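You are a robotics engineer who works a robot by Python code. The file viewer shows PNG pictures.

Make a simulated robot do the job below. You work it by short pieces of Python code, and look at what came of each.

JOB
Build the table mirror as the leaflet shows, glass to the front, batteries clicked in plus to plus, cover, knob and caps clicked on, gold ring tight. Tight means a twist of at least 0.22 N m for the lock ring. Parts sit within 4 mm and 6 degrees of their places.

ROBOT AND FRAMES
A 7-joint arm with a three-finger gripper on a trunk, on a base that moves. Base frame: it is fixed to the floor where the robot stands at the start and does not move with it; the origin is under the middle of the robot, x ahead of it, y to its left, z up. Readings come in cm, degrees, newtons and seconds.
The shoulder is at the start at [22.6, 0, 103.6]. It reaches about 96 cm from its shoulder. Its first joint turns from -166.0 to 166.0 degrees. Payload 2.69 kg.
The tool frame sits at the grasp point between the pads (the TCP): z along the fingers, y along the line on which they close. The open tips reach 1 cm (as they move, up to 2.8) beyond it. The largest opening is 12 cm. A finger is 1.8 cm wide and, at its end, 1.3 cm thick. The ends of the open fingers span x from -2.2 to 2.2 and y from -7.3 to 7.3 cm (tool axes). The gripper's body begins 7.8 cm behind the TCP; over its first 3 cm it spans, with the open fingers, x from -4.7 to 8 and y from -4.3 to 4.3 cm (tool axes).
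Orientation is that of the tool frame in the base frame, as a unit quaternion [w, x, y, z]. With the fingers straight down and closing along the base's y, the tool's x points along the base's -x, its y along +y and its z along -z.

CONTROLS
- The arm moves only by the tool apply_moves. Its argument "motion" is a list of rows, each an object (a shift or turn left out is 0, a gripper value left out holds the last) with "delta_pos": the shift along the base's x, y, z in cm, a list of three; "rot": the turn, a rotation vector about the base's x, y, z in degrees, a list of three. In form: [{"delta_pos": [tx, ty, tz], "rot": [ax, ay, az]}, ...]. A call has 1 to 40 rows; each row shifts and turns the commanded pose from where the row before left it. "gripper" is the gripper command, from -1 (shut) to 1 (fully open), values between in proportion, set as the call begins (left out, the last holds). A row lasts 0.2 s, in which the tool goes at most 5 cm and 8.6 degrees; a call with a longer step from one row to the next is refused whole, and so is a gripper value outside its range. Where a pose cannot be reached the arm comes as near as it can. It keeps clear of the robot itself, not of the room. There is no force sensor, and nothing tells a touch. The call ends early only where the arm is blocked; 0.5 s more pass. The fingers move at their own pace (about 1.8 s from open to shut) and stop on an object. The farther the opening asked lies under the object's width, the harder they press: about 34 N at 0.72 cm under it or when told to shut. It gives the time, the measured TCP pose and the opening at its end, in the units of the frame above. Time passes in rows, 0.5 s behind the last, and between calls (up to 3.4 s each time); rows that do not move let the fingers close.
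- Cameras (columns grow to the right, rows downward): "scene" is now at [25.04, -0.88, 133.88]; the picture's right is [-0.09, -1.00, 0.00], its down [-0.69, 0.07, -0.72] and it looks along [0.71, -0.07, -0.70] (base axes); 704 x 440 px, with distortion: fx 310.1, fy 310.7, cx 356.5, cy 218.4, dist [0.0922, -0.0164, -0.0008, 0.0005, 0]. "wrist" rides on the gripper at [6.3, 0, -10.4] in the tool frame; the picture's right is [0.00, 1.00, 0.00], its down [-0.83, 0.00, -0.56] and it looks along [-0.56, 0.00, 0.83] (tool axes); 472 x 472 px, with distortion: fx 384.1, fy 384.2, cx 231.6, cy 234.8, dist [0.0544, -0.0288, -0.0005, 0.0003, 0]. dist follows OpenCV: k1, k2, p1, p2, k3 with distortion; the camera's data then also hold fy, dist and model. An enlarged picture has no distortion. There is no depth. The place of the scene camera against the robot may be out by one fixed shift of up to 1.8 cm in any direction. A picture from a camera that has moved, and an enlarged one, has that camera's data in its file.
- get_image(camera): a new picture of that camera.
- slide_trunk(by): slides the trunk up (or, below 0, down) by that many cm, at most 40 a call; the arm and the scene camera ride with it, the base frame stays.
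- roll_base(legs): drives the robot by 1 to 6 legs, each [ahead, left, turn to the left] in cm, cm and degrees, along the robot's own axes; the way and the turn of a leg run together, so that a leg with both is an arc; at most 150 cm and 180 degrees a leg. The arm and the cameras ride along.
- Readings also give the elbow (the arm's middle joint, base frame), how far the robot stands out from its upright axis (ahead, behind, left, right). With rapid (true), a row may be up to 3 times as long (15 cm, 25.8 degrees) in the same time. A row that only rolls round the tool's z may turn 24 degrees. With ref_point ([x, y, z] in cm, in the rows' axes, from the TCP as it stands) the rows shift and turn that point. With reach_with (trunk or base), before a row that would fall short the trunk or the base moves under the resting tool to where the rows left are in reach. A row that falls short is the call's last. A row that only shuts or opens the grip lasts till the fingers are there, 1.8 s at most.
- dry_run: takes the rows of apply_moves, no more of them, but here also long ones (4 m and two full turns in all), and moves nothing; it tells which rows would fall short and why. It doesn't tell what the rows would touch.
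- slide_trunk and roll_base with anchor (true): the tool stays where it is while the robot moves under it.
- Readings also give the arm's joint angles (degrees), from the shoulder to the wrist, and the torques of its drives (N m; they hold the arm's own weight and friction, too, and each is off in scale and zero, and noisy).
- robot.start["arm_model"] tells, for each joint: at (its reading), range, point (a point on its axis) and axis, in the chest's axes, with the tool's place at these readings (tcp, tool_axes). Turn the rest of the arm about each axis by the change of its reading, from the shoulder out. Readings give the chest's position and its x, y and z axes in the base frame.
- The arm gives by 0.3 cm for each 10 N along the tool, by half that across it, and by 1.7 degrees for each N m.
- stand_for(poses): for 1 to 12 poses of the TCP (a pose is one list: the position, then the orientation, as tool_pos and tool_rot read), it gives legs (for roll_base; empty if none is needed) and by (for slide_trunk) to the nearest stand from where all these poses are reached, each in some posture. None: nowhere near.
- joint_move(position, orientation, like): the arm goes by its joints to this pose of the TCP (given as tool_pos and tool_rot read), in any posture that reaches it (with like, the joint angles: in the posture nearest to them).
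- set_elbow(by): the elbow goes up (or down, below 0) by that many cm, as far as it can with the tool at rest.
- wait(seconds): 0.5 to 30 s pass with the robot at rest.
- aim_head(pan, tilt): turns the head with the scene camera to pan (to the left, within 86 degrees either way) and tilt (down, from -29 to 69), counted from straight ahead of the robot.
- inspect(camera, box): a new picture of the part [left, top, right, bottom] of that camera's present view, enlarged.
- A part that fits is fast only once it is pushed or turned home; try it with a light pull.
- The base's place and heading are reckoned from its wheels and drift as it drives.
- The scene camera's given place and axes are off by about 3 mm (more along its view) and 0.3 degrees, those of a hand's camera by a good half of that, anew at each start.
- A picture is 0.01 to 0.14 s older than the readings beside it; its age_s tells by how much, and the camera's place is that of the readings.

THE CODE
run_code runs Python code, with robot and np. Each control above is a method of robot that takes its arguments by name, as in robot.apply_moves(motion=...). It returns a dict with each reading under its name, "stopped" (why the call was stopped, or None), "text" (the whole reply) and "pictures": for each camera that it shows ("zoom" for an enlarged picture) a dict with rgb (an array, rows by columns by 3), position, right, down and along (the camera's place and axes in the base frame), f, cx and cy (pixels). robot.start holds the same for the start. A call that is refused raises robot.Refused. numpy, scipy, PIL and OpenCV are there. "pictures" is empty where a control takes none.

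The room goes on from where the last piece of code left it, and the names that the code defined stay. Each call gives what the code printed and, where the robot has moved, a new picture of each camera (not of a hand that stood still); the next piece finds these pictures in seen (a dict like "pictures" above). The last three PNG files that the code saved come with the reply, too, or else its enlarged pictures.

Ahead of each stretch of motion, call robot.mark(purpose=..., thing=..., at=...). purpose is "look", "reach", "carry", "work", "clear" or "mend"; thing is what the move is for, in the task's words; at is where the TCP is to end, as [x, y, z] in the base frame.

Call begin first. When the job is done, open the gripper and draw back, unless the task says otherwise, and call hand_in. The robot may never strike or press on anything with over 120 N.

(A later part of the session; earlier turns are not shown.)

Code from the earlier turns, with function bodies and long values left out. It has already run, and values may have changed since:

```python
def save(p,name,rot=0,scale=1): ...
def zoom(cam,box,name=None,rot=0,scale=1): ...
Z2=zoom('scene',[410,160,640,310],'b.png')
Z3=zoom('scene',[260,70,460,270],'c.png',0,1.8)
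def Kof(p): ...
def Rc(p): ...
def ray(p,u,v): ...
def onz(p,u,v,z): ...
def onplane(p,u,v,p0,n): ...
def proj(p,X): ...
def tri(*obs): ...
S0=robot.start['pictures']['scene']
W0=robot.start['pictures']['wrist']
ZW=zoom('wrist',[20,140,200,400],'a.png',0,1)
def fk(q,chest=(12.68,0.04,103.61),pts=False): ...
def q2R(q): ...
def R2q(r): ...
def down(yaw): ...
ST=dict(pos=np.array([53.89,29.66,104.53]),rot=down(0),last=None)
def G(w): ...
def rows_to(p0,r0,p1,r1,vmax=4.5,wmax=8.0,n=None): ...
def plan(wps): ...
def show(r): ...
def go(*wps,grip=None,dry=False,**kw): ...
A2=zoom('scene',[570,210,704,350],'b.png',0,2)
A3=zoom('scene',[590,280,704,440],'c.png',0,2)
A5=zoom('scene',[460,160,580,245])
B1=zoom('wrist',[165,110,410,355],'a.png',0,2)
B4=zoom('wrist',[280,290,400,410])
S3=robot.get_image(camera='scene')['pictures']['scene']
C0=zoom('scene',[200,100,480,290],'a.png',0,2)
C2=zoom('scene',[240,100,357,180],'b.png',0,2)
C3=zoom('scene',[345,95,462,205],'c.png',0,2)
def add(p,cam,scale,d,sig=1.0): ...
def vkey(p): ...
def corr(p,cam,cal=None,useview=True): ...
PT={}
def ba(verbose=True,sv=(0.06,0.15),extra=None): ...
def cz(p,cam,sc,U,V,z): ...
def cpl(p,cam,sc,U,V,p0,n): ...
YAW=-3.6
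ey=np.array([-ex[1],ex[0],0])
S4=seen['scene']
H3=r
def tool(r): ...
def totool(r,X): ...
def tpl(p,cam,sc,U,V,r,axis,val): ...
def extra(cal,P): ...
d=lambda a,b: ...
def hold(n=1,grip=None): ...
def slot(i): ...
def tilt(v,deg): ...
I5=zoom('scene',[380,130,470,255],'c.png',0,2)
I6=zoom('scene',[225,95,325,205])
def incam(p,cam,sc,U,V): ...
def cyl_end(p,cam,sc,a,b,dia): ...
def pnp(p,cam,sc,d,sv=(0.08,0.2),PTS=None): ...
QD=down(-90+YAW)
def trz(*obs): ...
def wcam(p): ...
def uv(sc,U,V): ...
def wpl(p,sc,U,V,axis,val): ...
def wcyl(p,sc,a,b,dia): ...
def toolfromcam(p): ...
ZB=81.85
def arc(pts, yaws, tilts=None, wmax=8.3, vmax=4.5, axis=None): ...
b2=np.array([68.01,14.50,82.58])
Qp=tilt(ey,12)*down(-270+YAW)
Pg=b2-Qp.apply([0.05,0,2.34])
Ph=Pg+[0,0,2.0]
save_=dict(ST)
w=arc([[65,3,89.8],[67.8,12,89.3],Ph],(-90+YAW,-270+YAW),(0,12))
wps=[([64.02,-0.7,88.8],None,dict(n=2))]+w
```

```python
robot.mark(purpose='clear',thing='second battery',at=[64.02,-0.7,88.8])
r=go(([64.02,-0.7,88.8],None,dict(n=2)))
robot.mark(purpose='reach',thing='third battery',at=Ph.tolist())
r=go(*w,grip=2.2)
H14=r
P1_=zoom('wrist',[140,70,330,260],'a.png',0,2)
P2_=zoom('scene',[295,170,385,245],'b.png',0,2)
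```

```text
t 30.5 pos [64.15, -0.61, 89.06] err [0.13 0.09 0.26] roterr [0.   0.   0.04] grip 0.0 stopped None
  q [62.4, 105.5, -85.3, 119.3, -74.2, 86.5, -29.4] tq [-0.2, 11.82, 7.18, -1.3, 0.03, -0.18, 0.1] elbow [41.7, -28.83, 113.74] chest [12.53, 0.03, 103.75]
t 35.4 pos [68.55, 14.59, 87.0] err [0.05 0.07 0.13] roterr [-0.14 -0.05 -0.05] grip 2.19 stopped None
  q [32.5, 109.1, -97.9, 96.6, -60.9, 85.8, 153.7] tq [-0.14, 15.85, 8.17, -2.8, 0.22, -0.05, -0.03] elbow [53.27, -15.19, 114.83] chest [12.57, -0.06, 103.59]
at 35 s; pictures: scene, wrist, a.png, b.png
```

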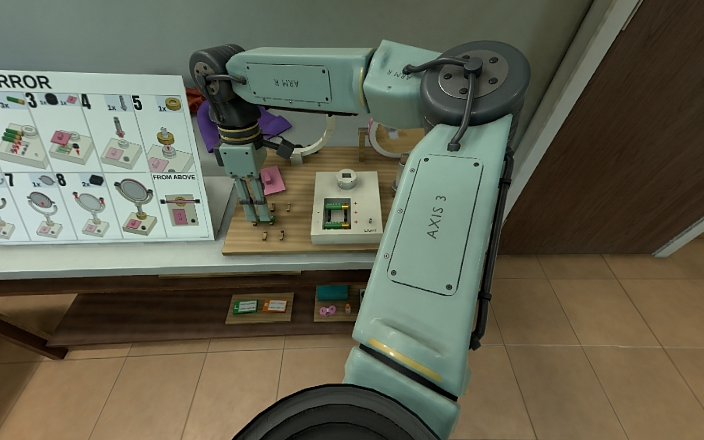

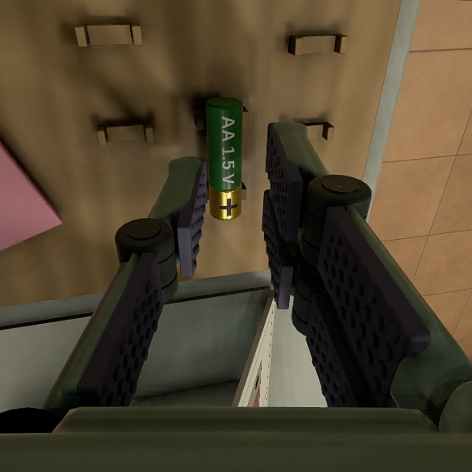

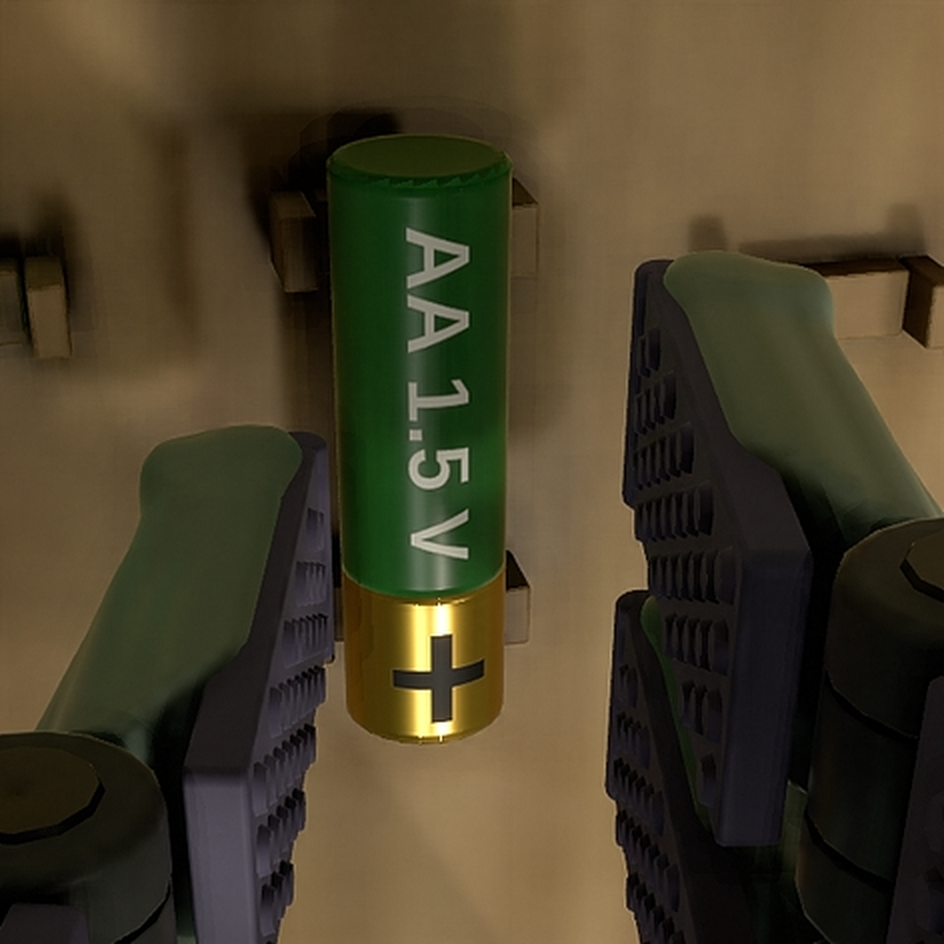

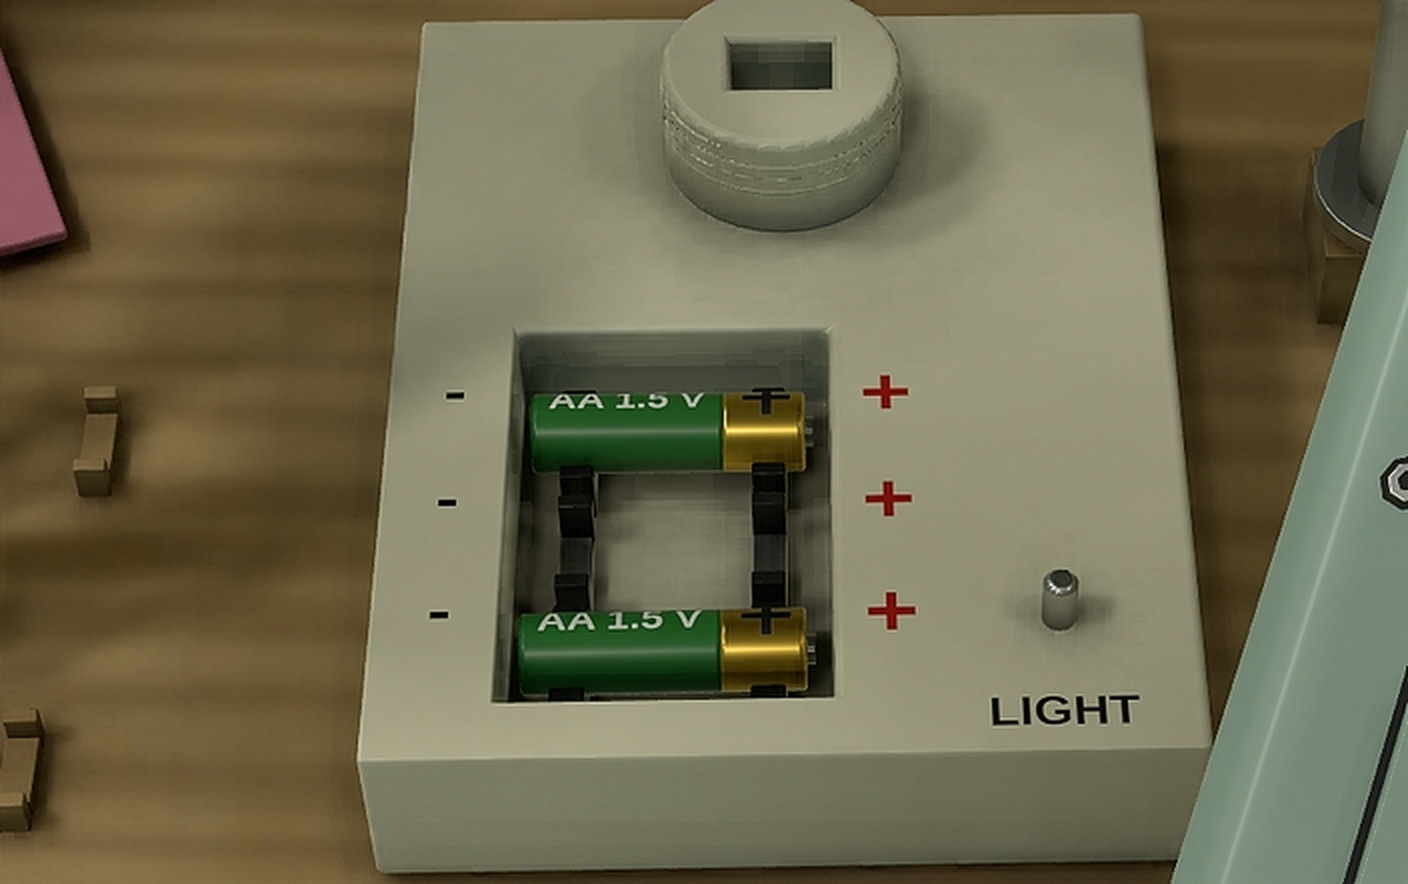

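```python
e1=wcyl(P1_,2,(327,160),(513,160),1.42);e2=wcyl(P1_,2,(346,706),(504,706),1.42);b=(e1+e2)/2;print(e1,e2,b)
P=ST['pos']+Qp.apply(b-np.array([0.05,0,2.36]));print(P,Pg)
assert np.linalg.norm(P-Pg)<0.35
robot.mark(purpose='reach',thing='third battery',at=P.tolist())
r=go((P,None,dict(n=3)))
r=hold(1,grip=1.0)
Q1_=zoom('wrist',[140,70,330,260],'a.png',0,2)
```

```text
[ 2.44 -0.41  4.36] [-2.34 -0.41  4.28] [ 0.05 -0.41  4.32]
[68.49 14.52 84.87] [68.5  14.52 84.87]
t 36.4 pos [68.57, 14.43, 85.02] err [ 0.08 -0.09  0.15] roterr [-0.05  0.02  0.02] grip 2.19 stopped None
  q [32.2, 107.7, -99.6, 97.0, -62.4, 84.1, 153.6] tq [-0.37, 15.47, 7.67, -1.48, 0.31, -0.01, 0.08] elbow [53.71, -15.3, 114.08] chest [12.57, -0.06, 103.59]
t 37.5 pos [68.55, 14.43, 85.03] err [ 0.06 -0.09  0.16] roterr [-0.05  0.02  0.02] grip 1.38 stopped None
  q [32.2, 107.7, -99.6, 97.0, -62.4, 84.1, 153.6] tq [-0.41, 15.75, 7.75, -1.99, 0.32, 0.07, 0.01] elbow [53.71, -15.3, 114.08] chest [12.56, -0.06, 103.59]
at 38 s; pictures: scene, wrist, a.png
```

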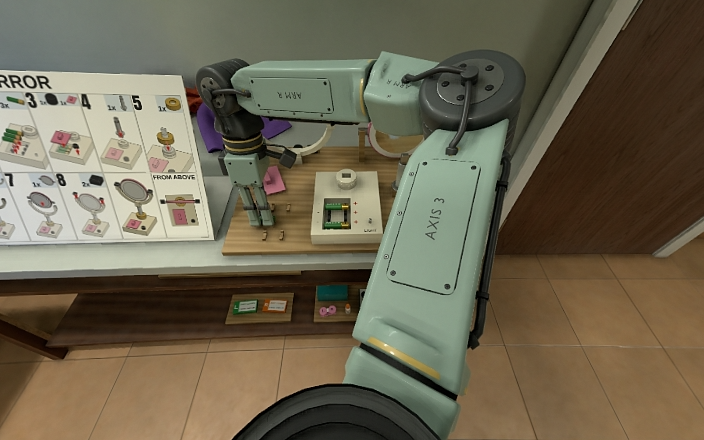

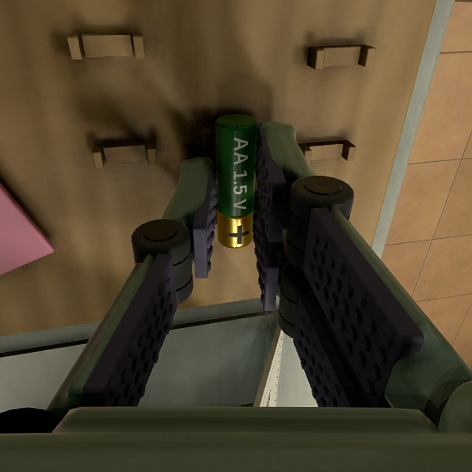

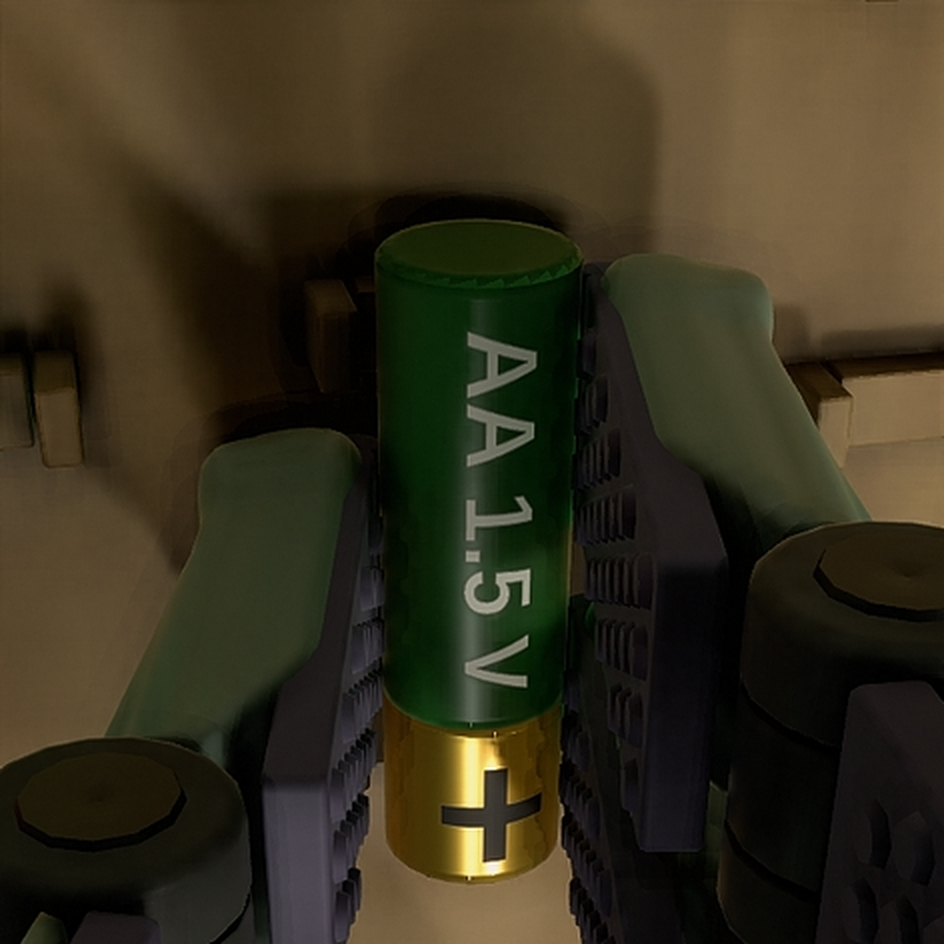

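```python
ST['pos']=ST['pos']+np.array([0.0,0.0,0.14])
e1=wcyl(Q1_,2,(376,259),(583,259),1.42);e2=wcyl(Q1_,2,(386,844),(560,844),1.42);bt=(e1+e2)/2;print(bt)
bt=np.array([bt[0]-0.03,0,bt[2]])
s2=slot(2);P=np.array([s2[0],s2[1]+0.03,86.5])-QD.apply(bt);print(P)
up=ST['pos']+[0,0,2.0]
save_=dict(ST);ST['pos']=up
w=arc([[68,11.5,89.4],[66.6,2,89.7],P],(-270+YAW,-90+YAW),(12,0));ST.update(save_)
robot.mark(purpose='carry',thing='third battery',at=P.tolist())
r=go((up,None,dict(n=2)),*w)
O5=zoom('wrist',[115,40,365,290],'a.png',0,2)
O6=zoom('scene',[295,170,385,245],'b.png',0,2)
```

```text
[-0.1   0.02  2.38]
[66.46 -0.71 88.88]
t 42.7 pos [66.41, -0.72, 88.83] err [-0.05 -0.01 -0.05] roterr [0.   0.   0.11] grip 1.38 stopped None
  q [58.9, 96.2, -80.4, 114.7, -80.3, 96.1, -29.7] tq [-0.55, 13.39, 8.52, -0.96, 0.09, -0.12, 0.04] elbow [43.9, -28.68, 107.85] chest [12.57, -0.07, 103.58]
at 43 s; pictures: scene, wrist, a.png, b.png
```

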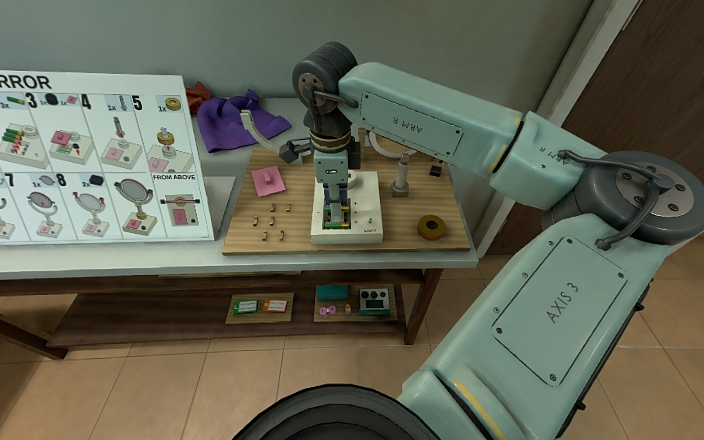

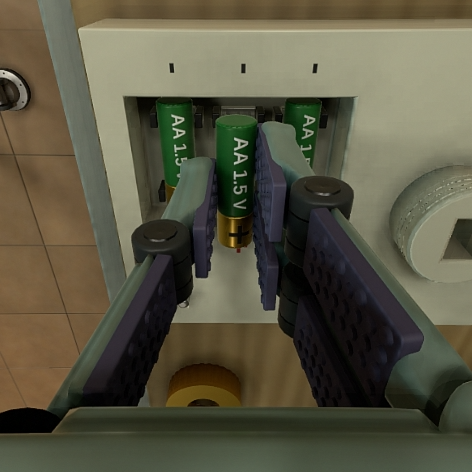

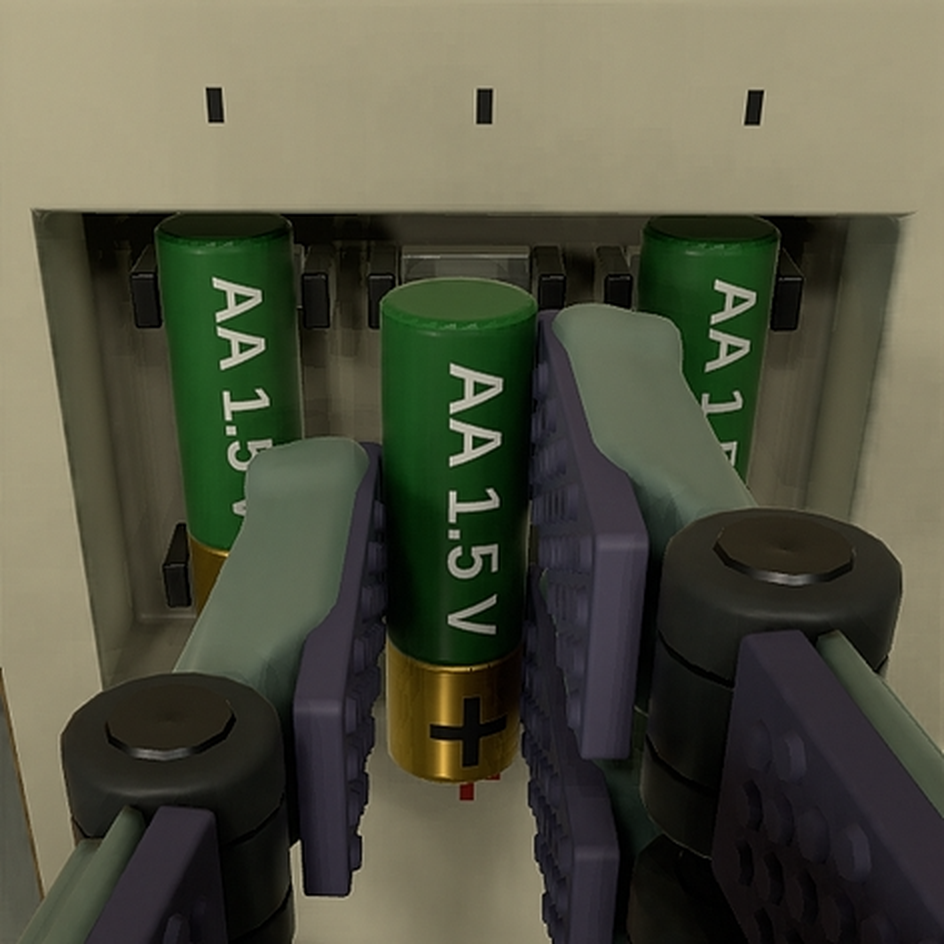

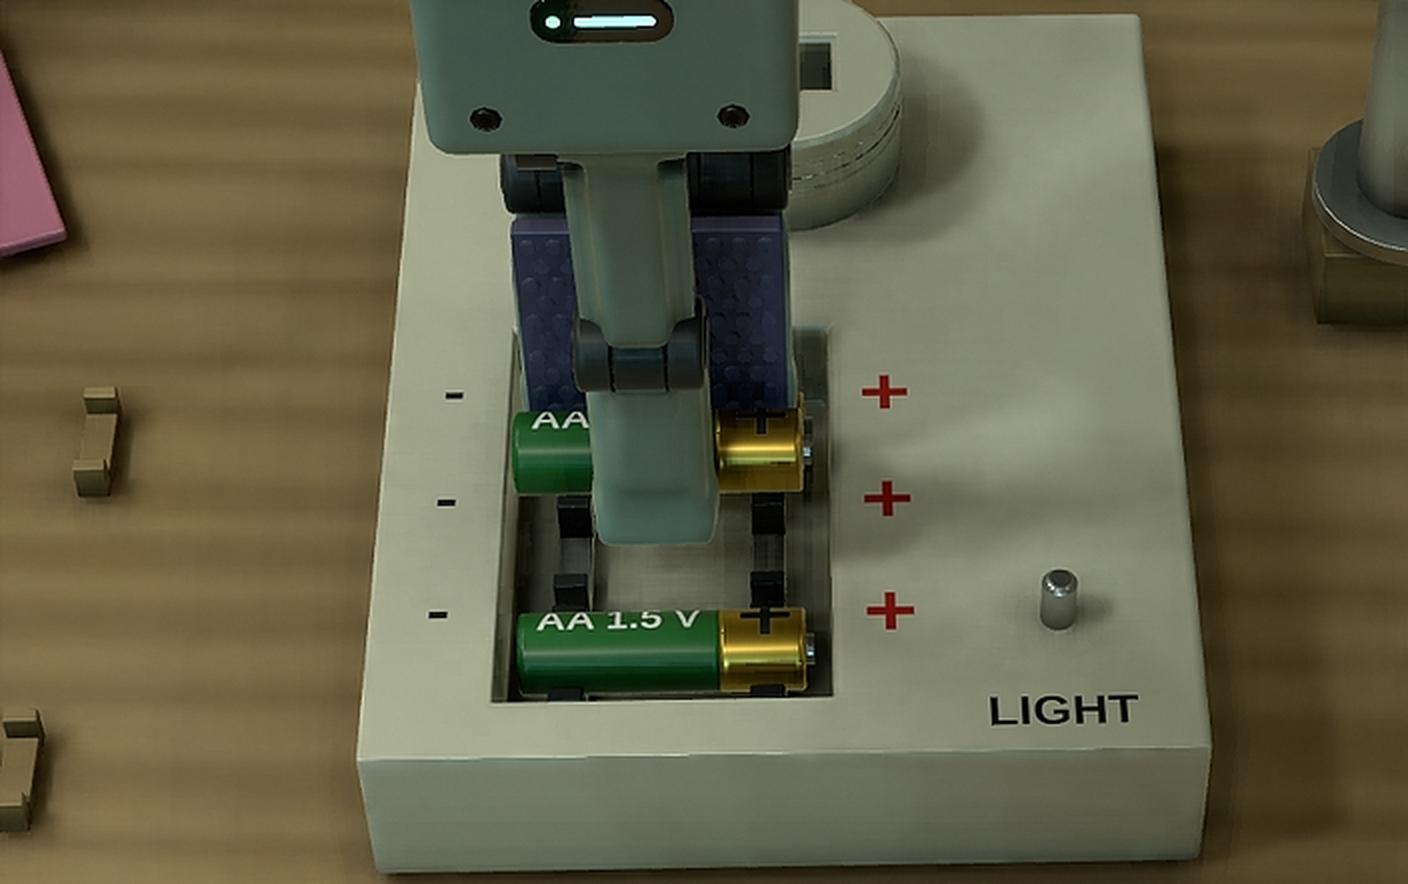

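```python
pnp(O5,'w',2,dict(M1=(214.5,105),M2=(484.5,106),M3=(754,107),bayFL=(30,208),bayBL=(916,212),jm1=(147,301),jm2=(316,301),jm6=(787,304),jp1=(177,584)))
T,Q=toolfromcam(O5);print(T,ST['pos'],(Q*ST['rot'].inv()).as_rotvec(degrees=True))
e1=wcyl(O5,2,(381,306),(539,306),1.42);e2=wcyl(O5,2,(389,750),(521,750),1.42);B=T+Q.apply((e1+e2)/2);print(B,slot(2))
dl=np.array([slot(2)[0]-B[0],slot(2)[1]+0.03-B[1],85.13-B[2]]);print(dl)
assert np.linalg.norm(dl[:2])<0.3
P=ST['pos']+dl
robot.mark(purpose='carry',thing='third battery',at=P.tolist())
r=go((P,None,dict(n=3)))
robot.mark(purpose='clear',thing='third battery',at=P.tolist())
r=hold(1,grip=2.0)
robot.mark(purpose='reach',thing='third battery, to press it home',at=[P[0],P[1]-0.1,88.5])
r=go(([P[0],P[1]-0.1,88.5],None,dict(n=2)))
K5=zoom('wrist',[115,40,365,290],'a.png',0,2)
```

```text
pnp [ 0.03  0.03  0.02 -0.   -0.05 -0.06] rms 0.2668430224990528
[66.34 -0.78 88.88] [66.46 -0.71 88.88] [-0.02 -0.01  0.3 ]
[66.36 -0.87 86.47] [66.46 -0.88 84.1 ]
[ 0.09  0.03 -1.34]
t 43.7 pos [66.63, -0.8, 87.4] err [ 0.07 -0.12 -0.14] roterr [ 0.01  0.16 -0.13] grip 1.38 stopped None
  q [58.8, 95.2, -81.9, 114.8, -81.8, 95.1, -29.5] tq [-0.16, 12.97, 7.65, -0.17, -0.08, -0.2, 0.03] elbow [43.99, -28.74, 107.2] chest [12.56, -0.06, 103.59]
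t 44.7 pos [66.63, -0.8, 87.36] err [ 0.07 -0.12 -0.18] roterr [ 0.01  0.16 -0.13] grip 2.0 stopped None
  q [58.8, 95.2, -81.9, 114.9, -81.8, 95.1, -29.5] tq [-0.34, 13.17, 7.33, -1.19, -0.06, -0.2, -0.03] elbow [43.99, -28.74, 107.2] chest [12.57, -0.06, 103.58]
t 45.4 pos [66.63, -0.74, 88.49] err [ 0.07  0.04 -0.01] roterr [ 0.01  0.16 -0.13] grip 2.0 stopped None
  q [58.7, 95.9, -80.9, 114.5, -80.8, 95.8, -29.6] tq [-0.46, 14.03, 8.23, -0.91, 0.01, -0.08, 0.13] elbow [44.03, -28.68, 107.73] chest [12.56, -0.06, 103.59]
at 45 s; pictures: scene, wrist, a.png
```

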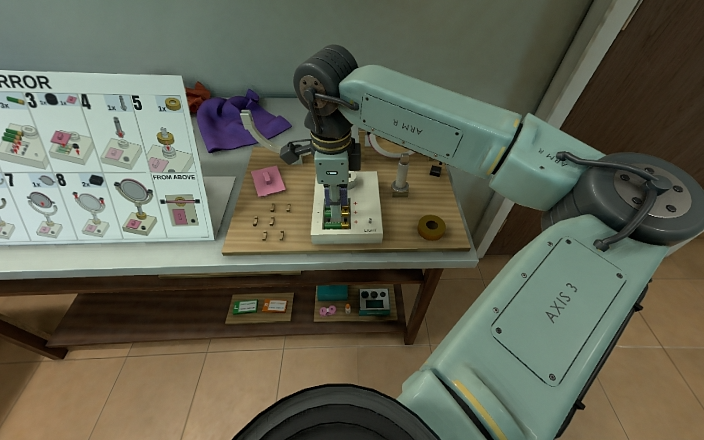

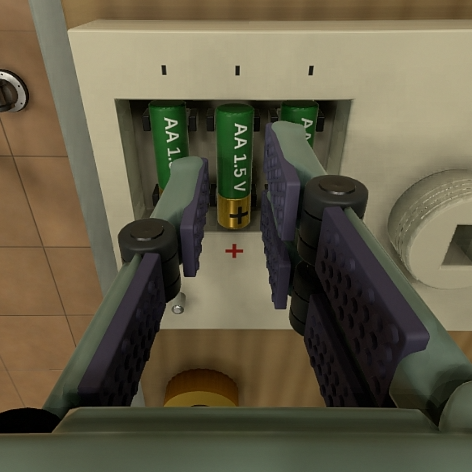

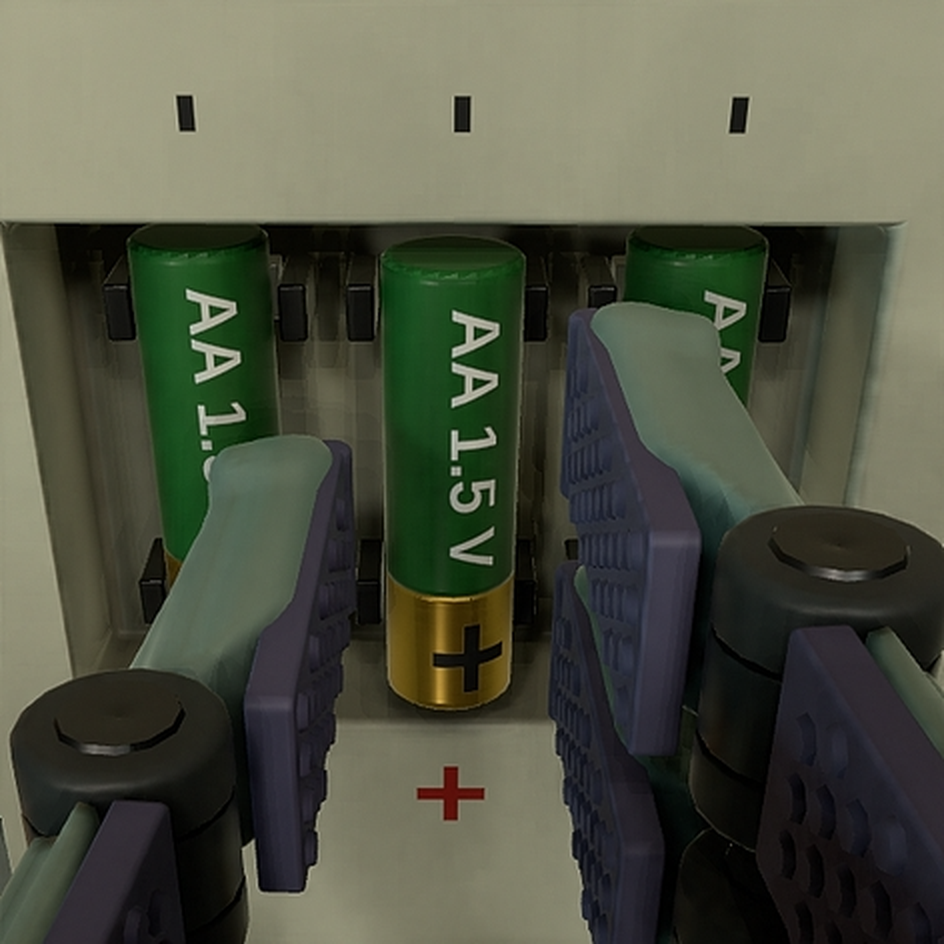

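```python
x,y=ST['pos'][0]-0.04,ST['pos'][1]
robot.mark(purpose='work',thing='third battery',at=[x,y,87.3])
r=go(([x,y,88.4],None,dict(n=2)),([x,y,86.75],None,dict(n=6)),grip=0)
L5=zoom('wrist',[115,40,365,290],'a.png',0,2)
```

```text
t 47.6 pos [66.67, -0.88, 87.21] err [ 0.15 -0.1   0.46] roterr [-0.08 -0.08 -0.05] grip 0.0 stopped None
  q [59.0, 95.1, -82.2, 115.0, -82.2, 94.8, -29.6] tq [-0.28, 10.49, 2.94, 0.05, -0.03, -0.25, 0.12] elbow [43.66, -28.7, 107.09] chest [12.61, 0.07, 103.68]
at 48 s; pictures: scene, wrist, a.png
```

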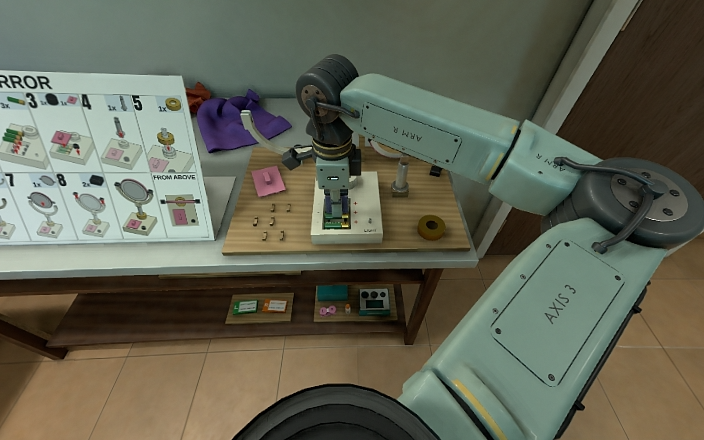

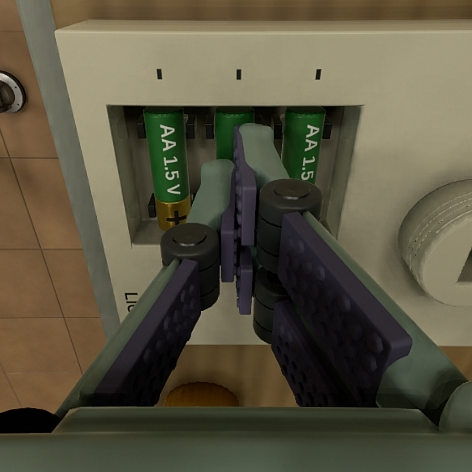

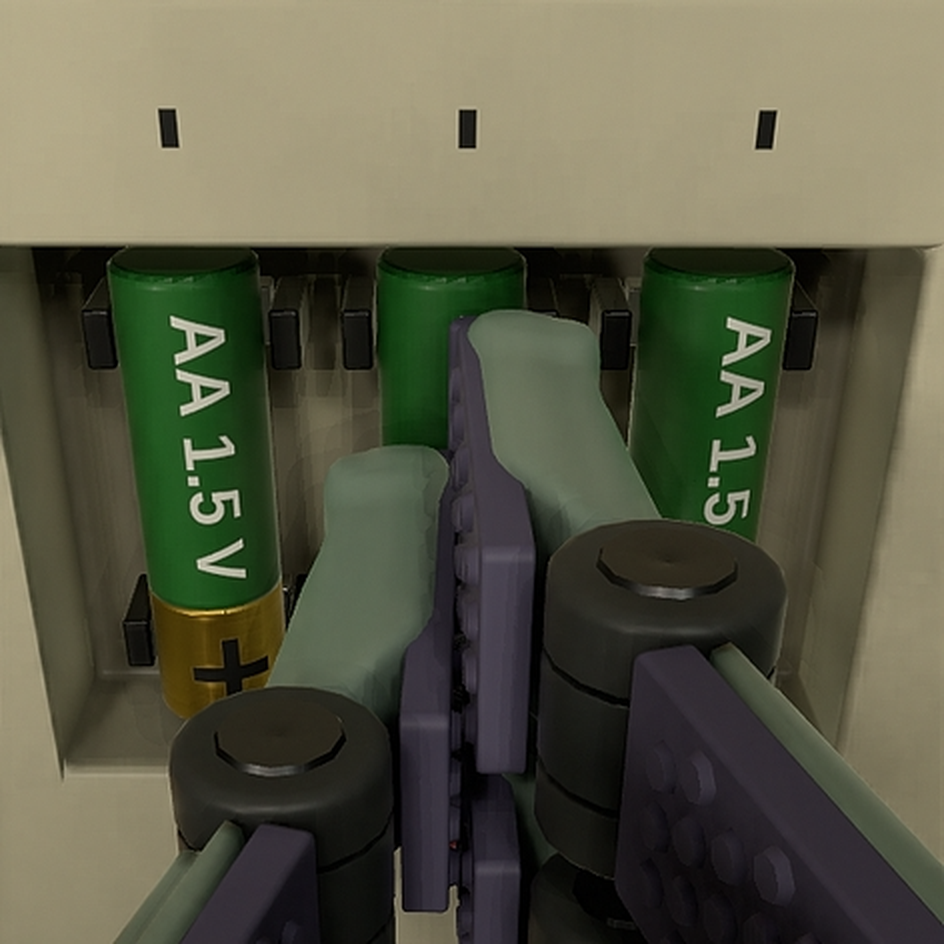

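```python
def wristc(h):
    t,Q=tool(h);return t-Q.apply([0,0,23.54])
c=wristc(H3)
for u,v in((205,62),(212,45),(209,78),(241,31),(222,100)):
    o,dd=ray(corr(S4,'s'),u,v);p=o+dd*((c-o)@dd);print(u,v,p-c,np.linalg.norm(p-c))
print('leaflet TR',trz((Z3,'s',1.8,977,228),(S0,'s',1,187,122),(S3,'s',1,183.5,76)),'BR',trz((Z3,'s',1.8,765,766),(W0,'w',1,180,190),(C0,'s',2,122,651)))
X1=zoom('scene',[280,40,400,160],'a.png',0,2)
print(fk(r['joint angles'],pts=True)[2])
```

```text
205 62 [-1.15  4.15  0.85] 4.392049802030716
212 45 [0.01 2.88 2.46] 3.787558731447716
209 78 [-1.96  4.13 -0.88] 4.650973097465827
241 31 [ 1.5  -0.98  3.57] 3.995486453328015
222 100 [-3.03  3.11 -3.46] 5.548725999851939
leaflet TR (array([ 81.34,  23.88, 105.94]), array([0.04, 0.13, 0.14])) BR (array([65.25, 24.31, 80.42]), array([0.17, 0.01, 0.17]))
[[ 22.68   0.04 113.61]
 [ 22.68   0.04 103.61]
 [ 28.22  -9.18 104.57]
 [ 44.12 -28.85 107.29]
 [ 53.33 -21.22 108.75]
 [ 66.73  -0.84 110.83]
 [ 66.74  -0.84 103.83]]
at 48 s; pictures: a.png
```

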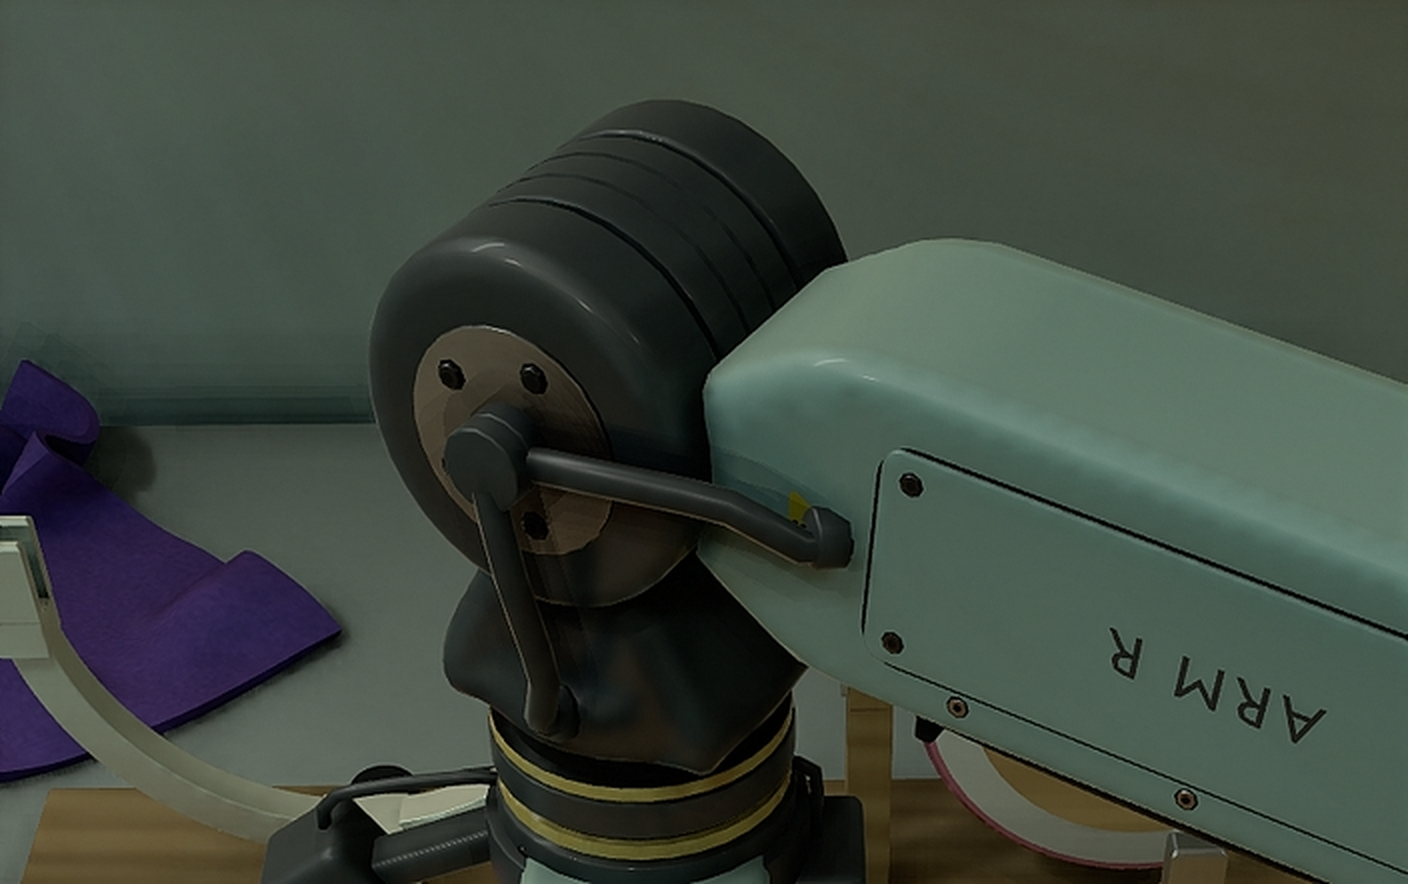

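```python
robot.mark(purpose='reach',thing='cover',at=[80.22,14.79,88.5])
up=np.array([x,y,88.8]);save_=dict(ST);ST['pos']=up
w=arc([[68,2,90.2],[78,13,90.5],[80.22,14.79,88.8]],(-90+YAW,17.2));ST.update(save_)
r=go((up,None,dict(n=2)),*w,grip=2.6)
H15=r
R1=zoom('wrist',[90,0,390,300],'a.png',0,2)
R2=zoom('scene',[295,170,385,245],'b.png',0,2)
R3=zoom('scene',[230,140,320,215],'c.png',0,2)
```

```text
t 51.3 pos [80.24, 14.74, 88.81] err [ 0.02 -0.05  0.01] roterr [-0.11 -0.02  0.18] grip 2.62 stopped None
  q [25.1, 94.9, -82.9, 78.7, -86.7, 98.0, -143.1] tq [-0.5, 19.01, 7.81, 0.21, -0.01, -0.19, 0.02] elbow [56.38, -11.85, 107.29] chest [12.51, -0.01, 103.62]
at 51 s; pictures: scene, wrist, a.png, b.png, c.png
```

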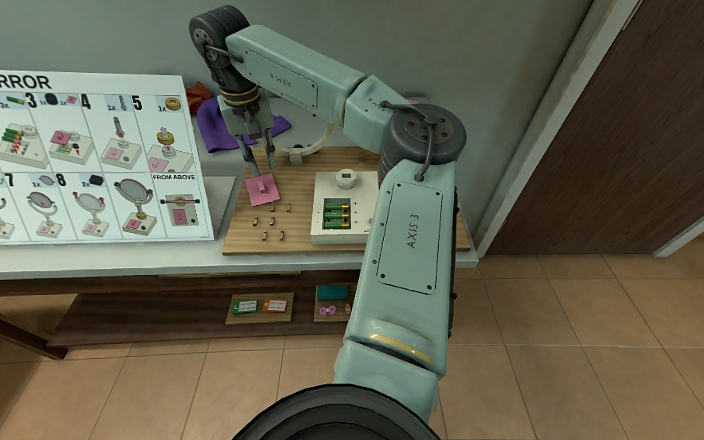

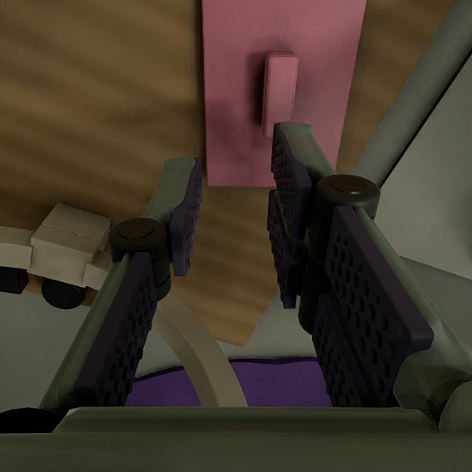

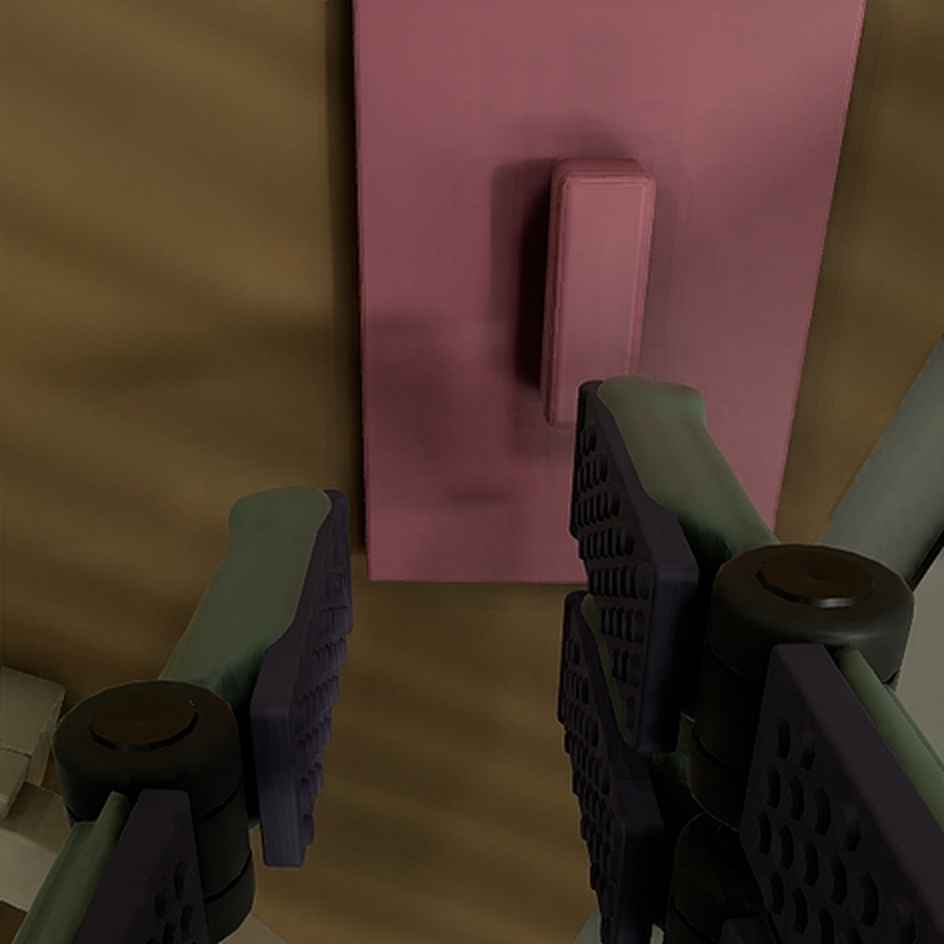

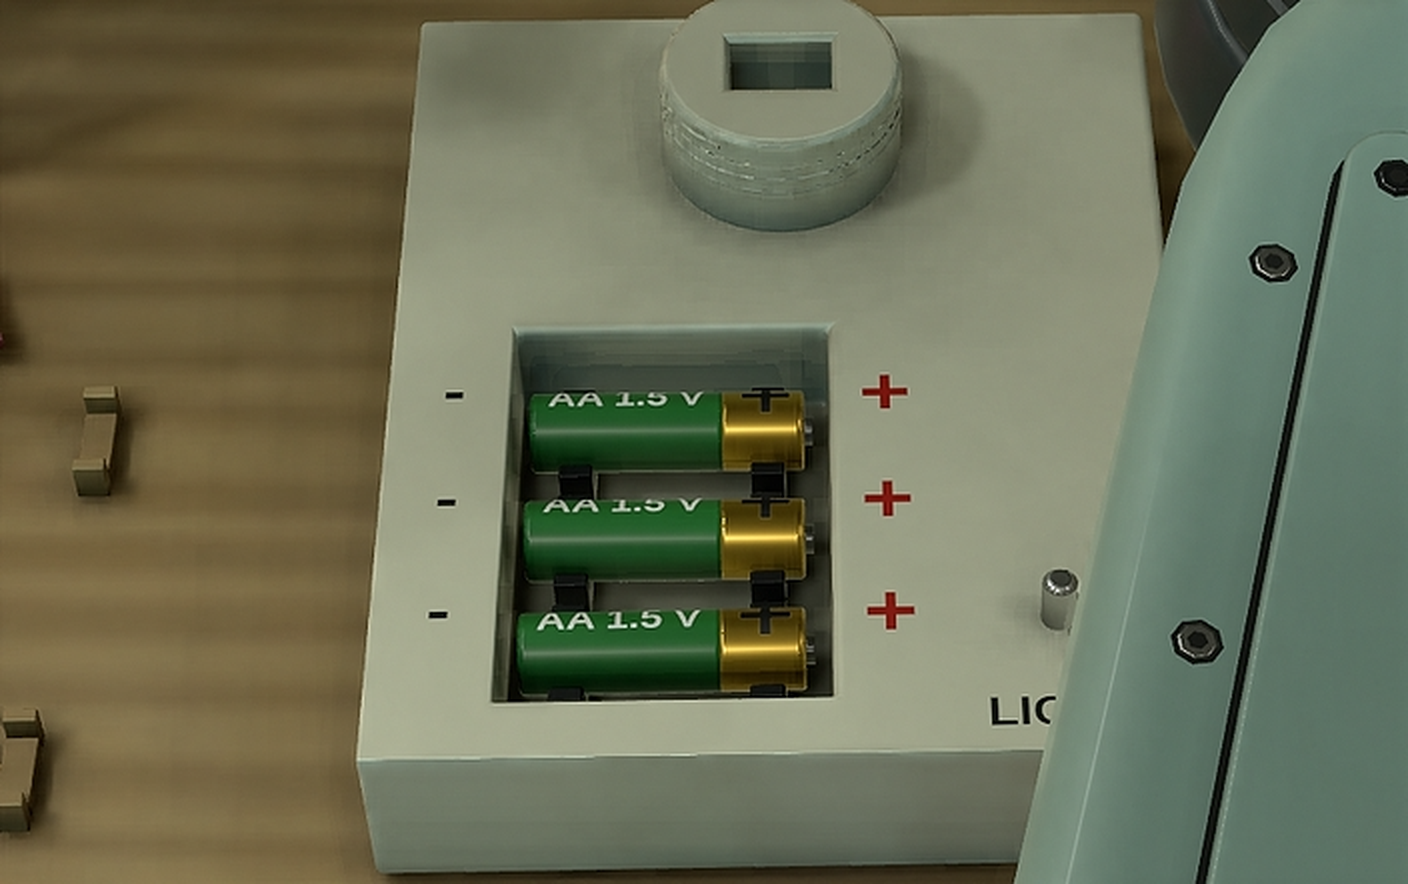

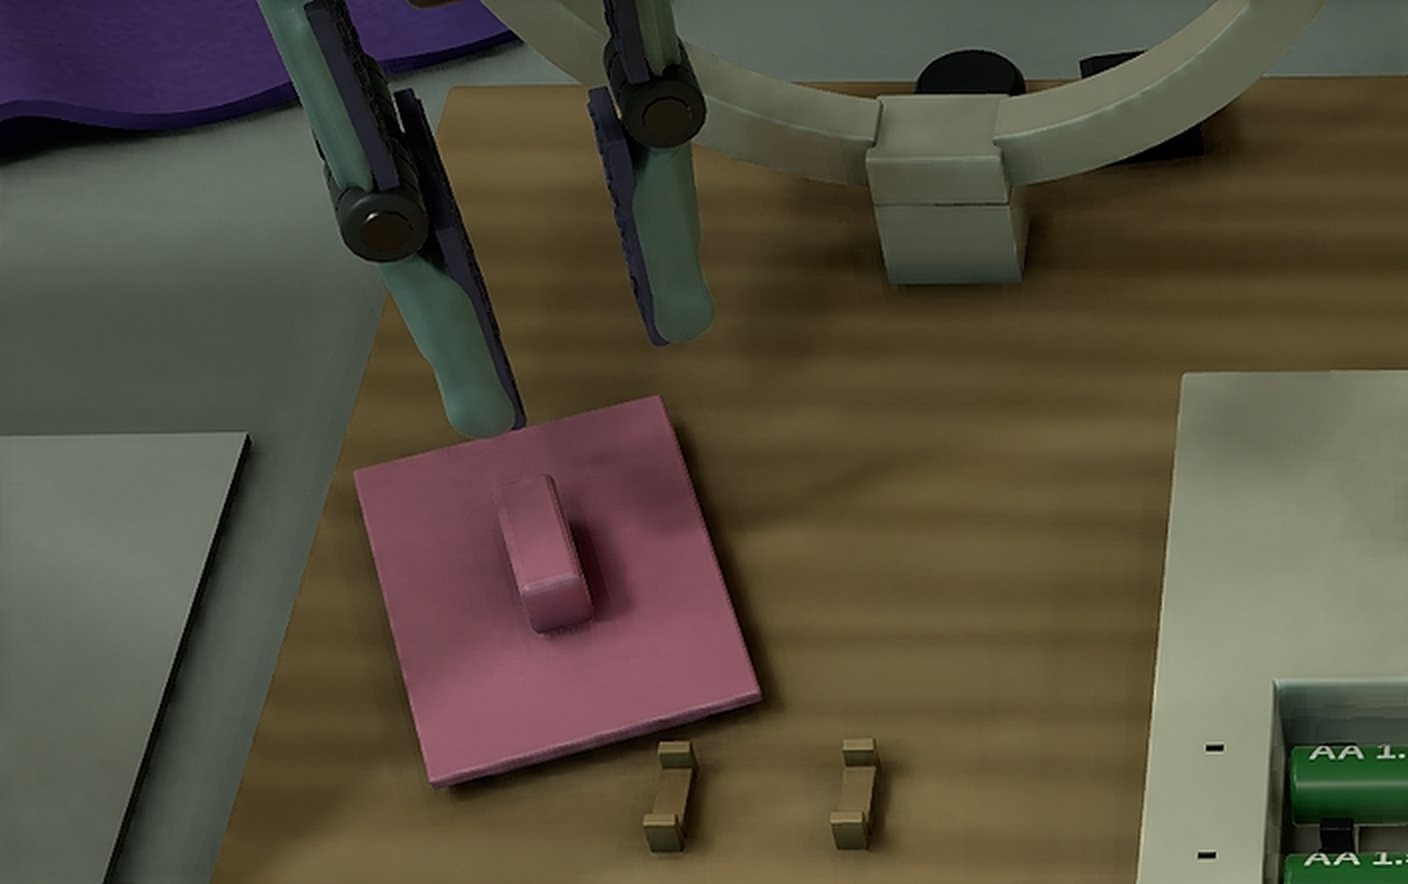

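```python
W15=seen['wrist'];S15=seen['scene']
R4=zoom('wrist',[0,170,170,340],'a.png',0,2)
pnp(R3,'s',2,dict(BL=(1183,373),M3=(1214,748),M2=(1206,856),bayBL=(1272,678)),sv=(0.04,0.08))
C=np.array([cz(R3,'s',2,*p,82.27) for p in((353,471),(661,395),(761,694),(430,783))]);print(C,C.mean(0))
print('BR',trz((R3,'s',2,661,395),(R1,'w',2,368,581)),'handle front top',trz((R3,'s',2,551,580),(R1,'w',2,607,179)))
for z in(6.4,6.55,6.7):
    print(z,[wpl(R1,2,*p,2,z) for p in((353,2),(368,581),(585,583),(866,2),(776,540))])
for z in (5.0,5.2,5.4):
    print(z,[wpl(R1,2,*p,2,z) for p in((560,177),(655,177),(549,424))])
print(toolfromcam(R1)[0])
print('yoke foot',cz(R3,'s',2,889,283,ZB),cz(R3,'s',2,1021,281,ZB))
```

```text
pnp [-0.    0.   -0.    0.01  0.02  0.02] rms 0.3812182317025427
[[80.75 20.   82.27]
 [82.52 14.11 82.27]
 [73.94 11.49 82.27]
 [72.16 17.39 82.27]] [77.34 15.75 82.27]
BR (array([82.72, 14.13, 82.1 ]), array([0.03, 0.03])) handle front top (array([75.97, 15.29, 83.58]), array([0.02, 0.02]))
6.4 [array([ 5.6 , -1.26,  6.4 ]), array([-2.08, -1.35,  6.4 ]), array([-2.11,  2.  ,  6.4 ]), array([5.6 , 4.87, 6.4 ]), array([-1.38,  4.85,  6.4 ])]
6.55 [array([ 5.59, -1.27,  6.55]), array([-2.16, -1.36,  6.55]), array([-2.19,  2.02,  6.55]), array([5.59, 4.92, 6.55]), array([-1.45,  4.89,  6.55])]
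6.7 [array([ 5.58, -1.28,  6.7 ]), array([-2.23, -1.38,  6.7 ]), array([-2.26,  2.04,  6.7 ]), array([5.59, 4.96, 6.7 ]), array([-1.52,  4.93,  6.7 ])]
5.0 [array([3.89, 1.2 , 5.  ]), array([3.9 , 2.32, 5.  ]), array([0.91, 1.21, 5.  ])]
5.2 [array([3.86, 1.21, 5.2 ]), array([3.86, 2.35, 5.2 ]), array([0.84, 1.23, 5.2 ])]
5.4 [array([3.83, 1.23, 5.4 ]), array([3.83, 2.38, 5.4 ]), array([0.77, 1.24, 5.4 ])]
[80.15 14.75 88.82]
yoke foot [86.14  9.78 81.85] [85.98  7.01 81.85]
at 51 s; pictures: a.png
```

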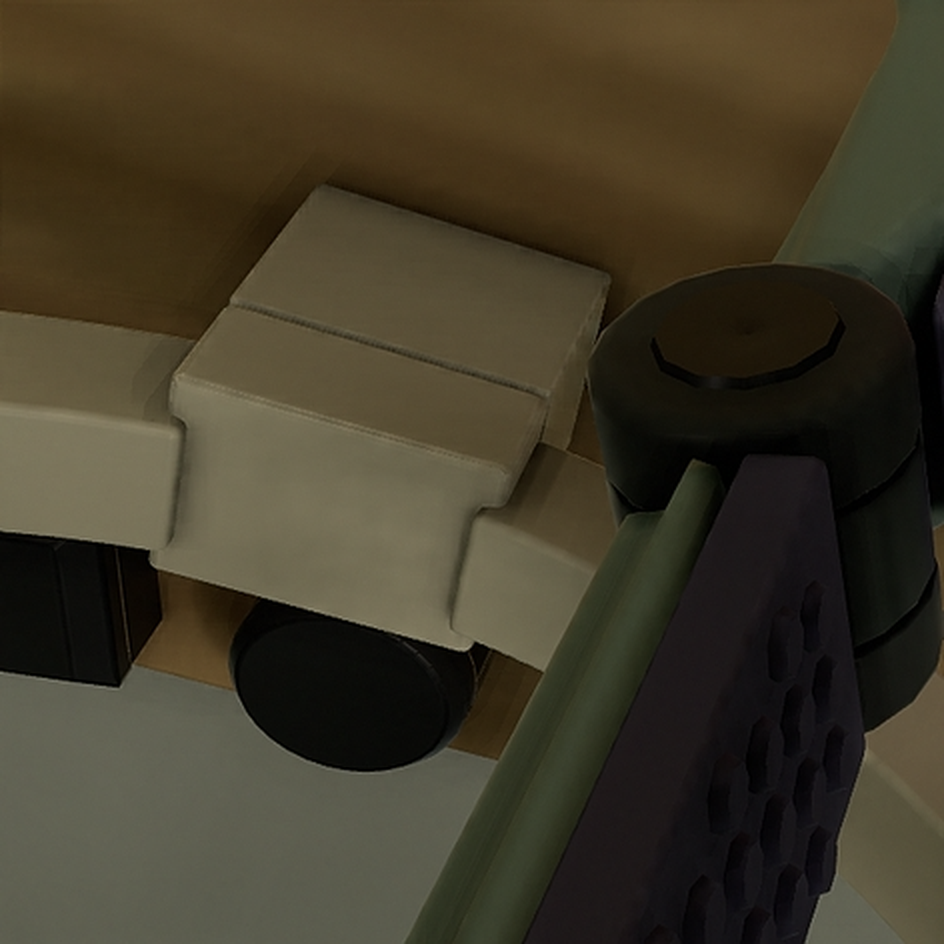

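```python
Qc=down(16.8)
P=ST['pos']+ST['rot'].apply([2.35,1.78,3.68]);print(P)
robot.mark(purpose='reach',thing='cover',at=P.tolist())
r=go((P+[0.2,-0.05,2.2],Qc,dict(n=2)),(P,Qc,dict(n=3)))
H16=r
T1=zoom('wrist',[60,0,410,350],'a.png',0,2)
T2=zoom('scene',[230,140,320,215],'b.png',0,2)
```

```text
[77.45 15.8  85.12]
t 52.7 pos [77.5, 15.67, 85.08] err [ 0.05 -0.13 -0.04] roterr [ 0.08  0.24 -0.12] grip 2.62 stopped None
  q [27.1, 92.2, -84.9, 86.1, -88.1, 95.4, -137.5] tq [-0.51, 16.8, 7.97, 0.46, -0.02, -0.09, 0.15] elbow [56.33, -13.42, 105.2] chest [12.52, -0.0, 103.62]
at 53 s; pictures: scene, wrist, a.png, b.png
```

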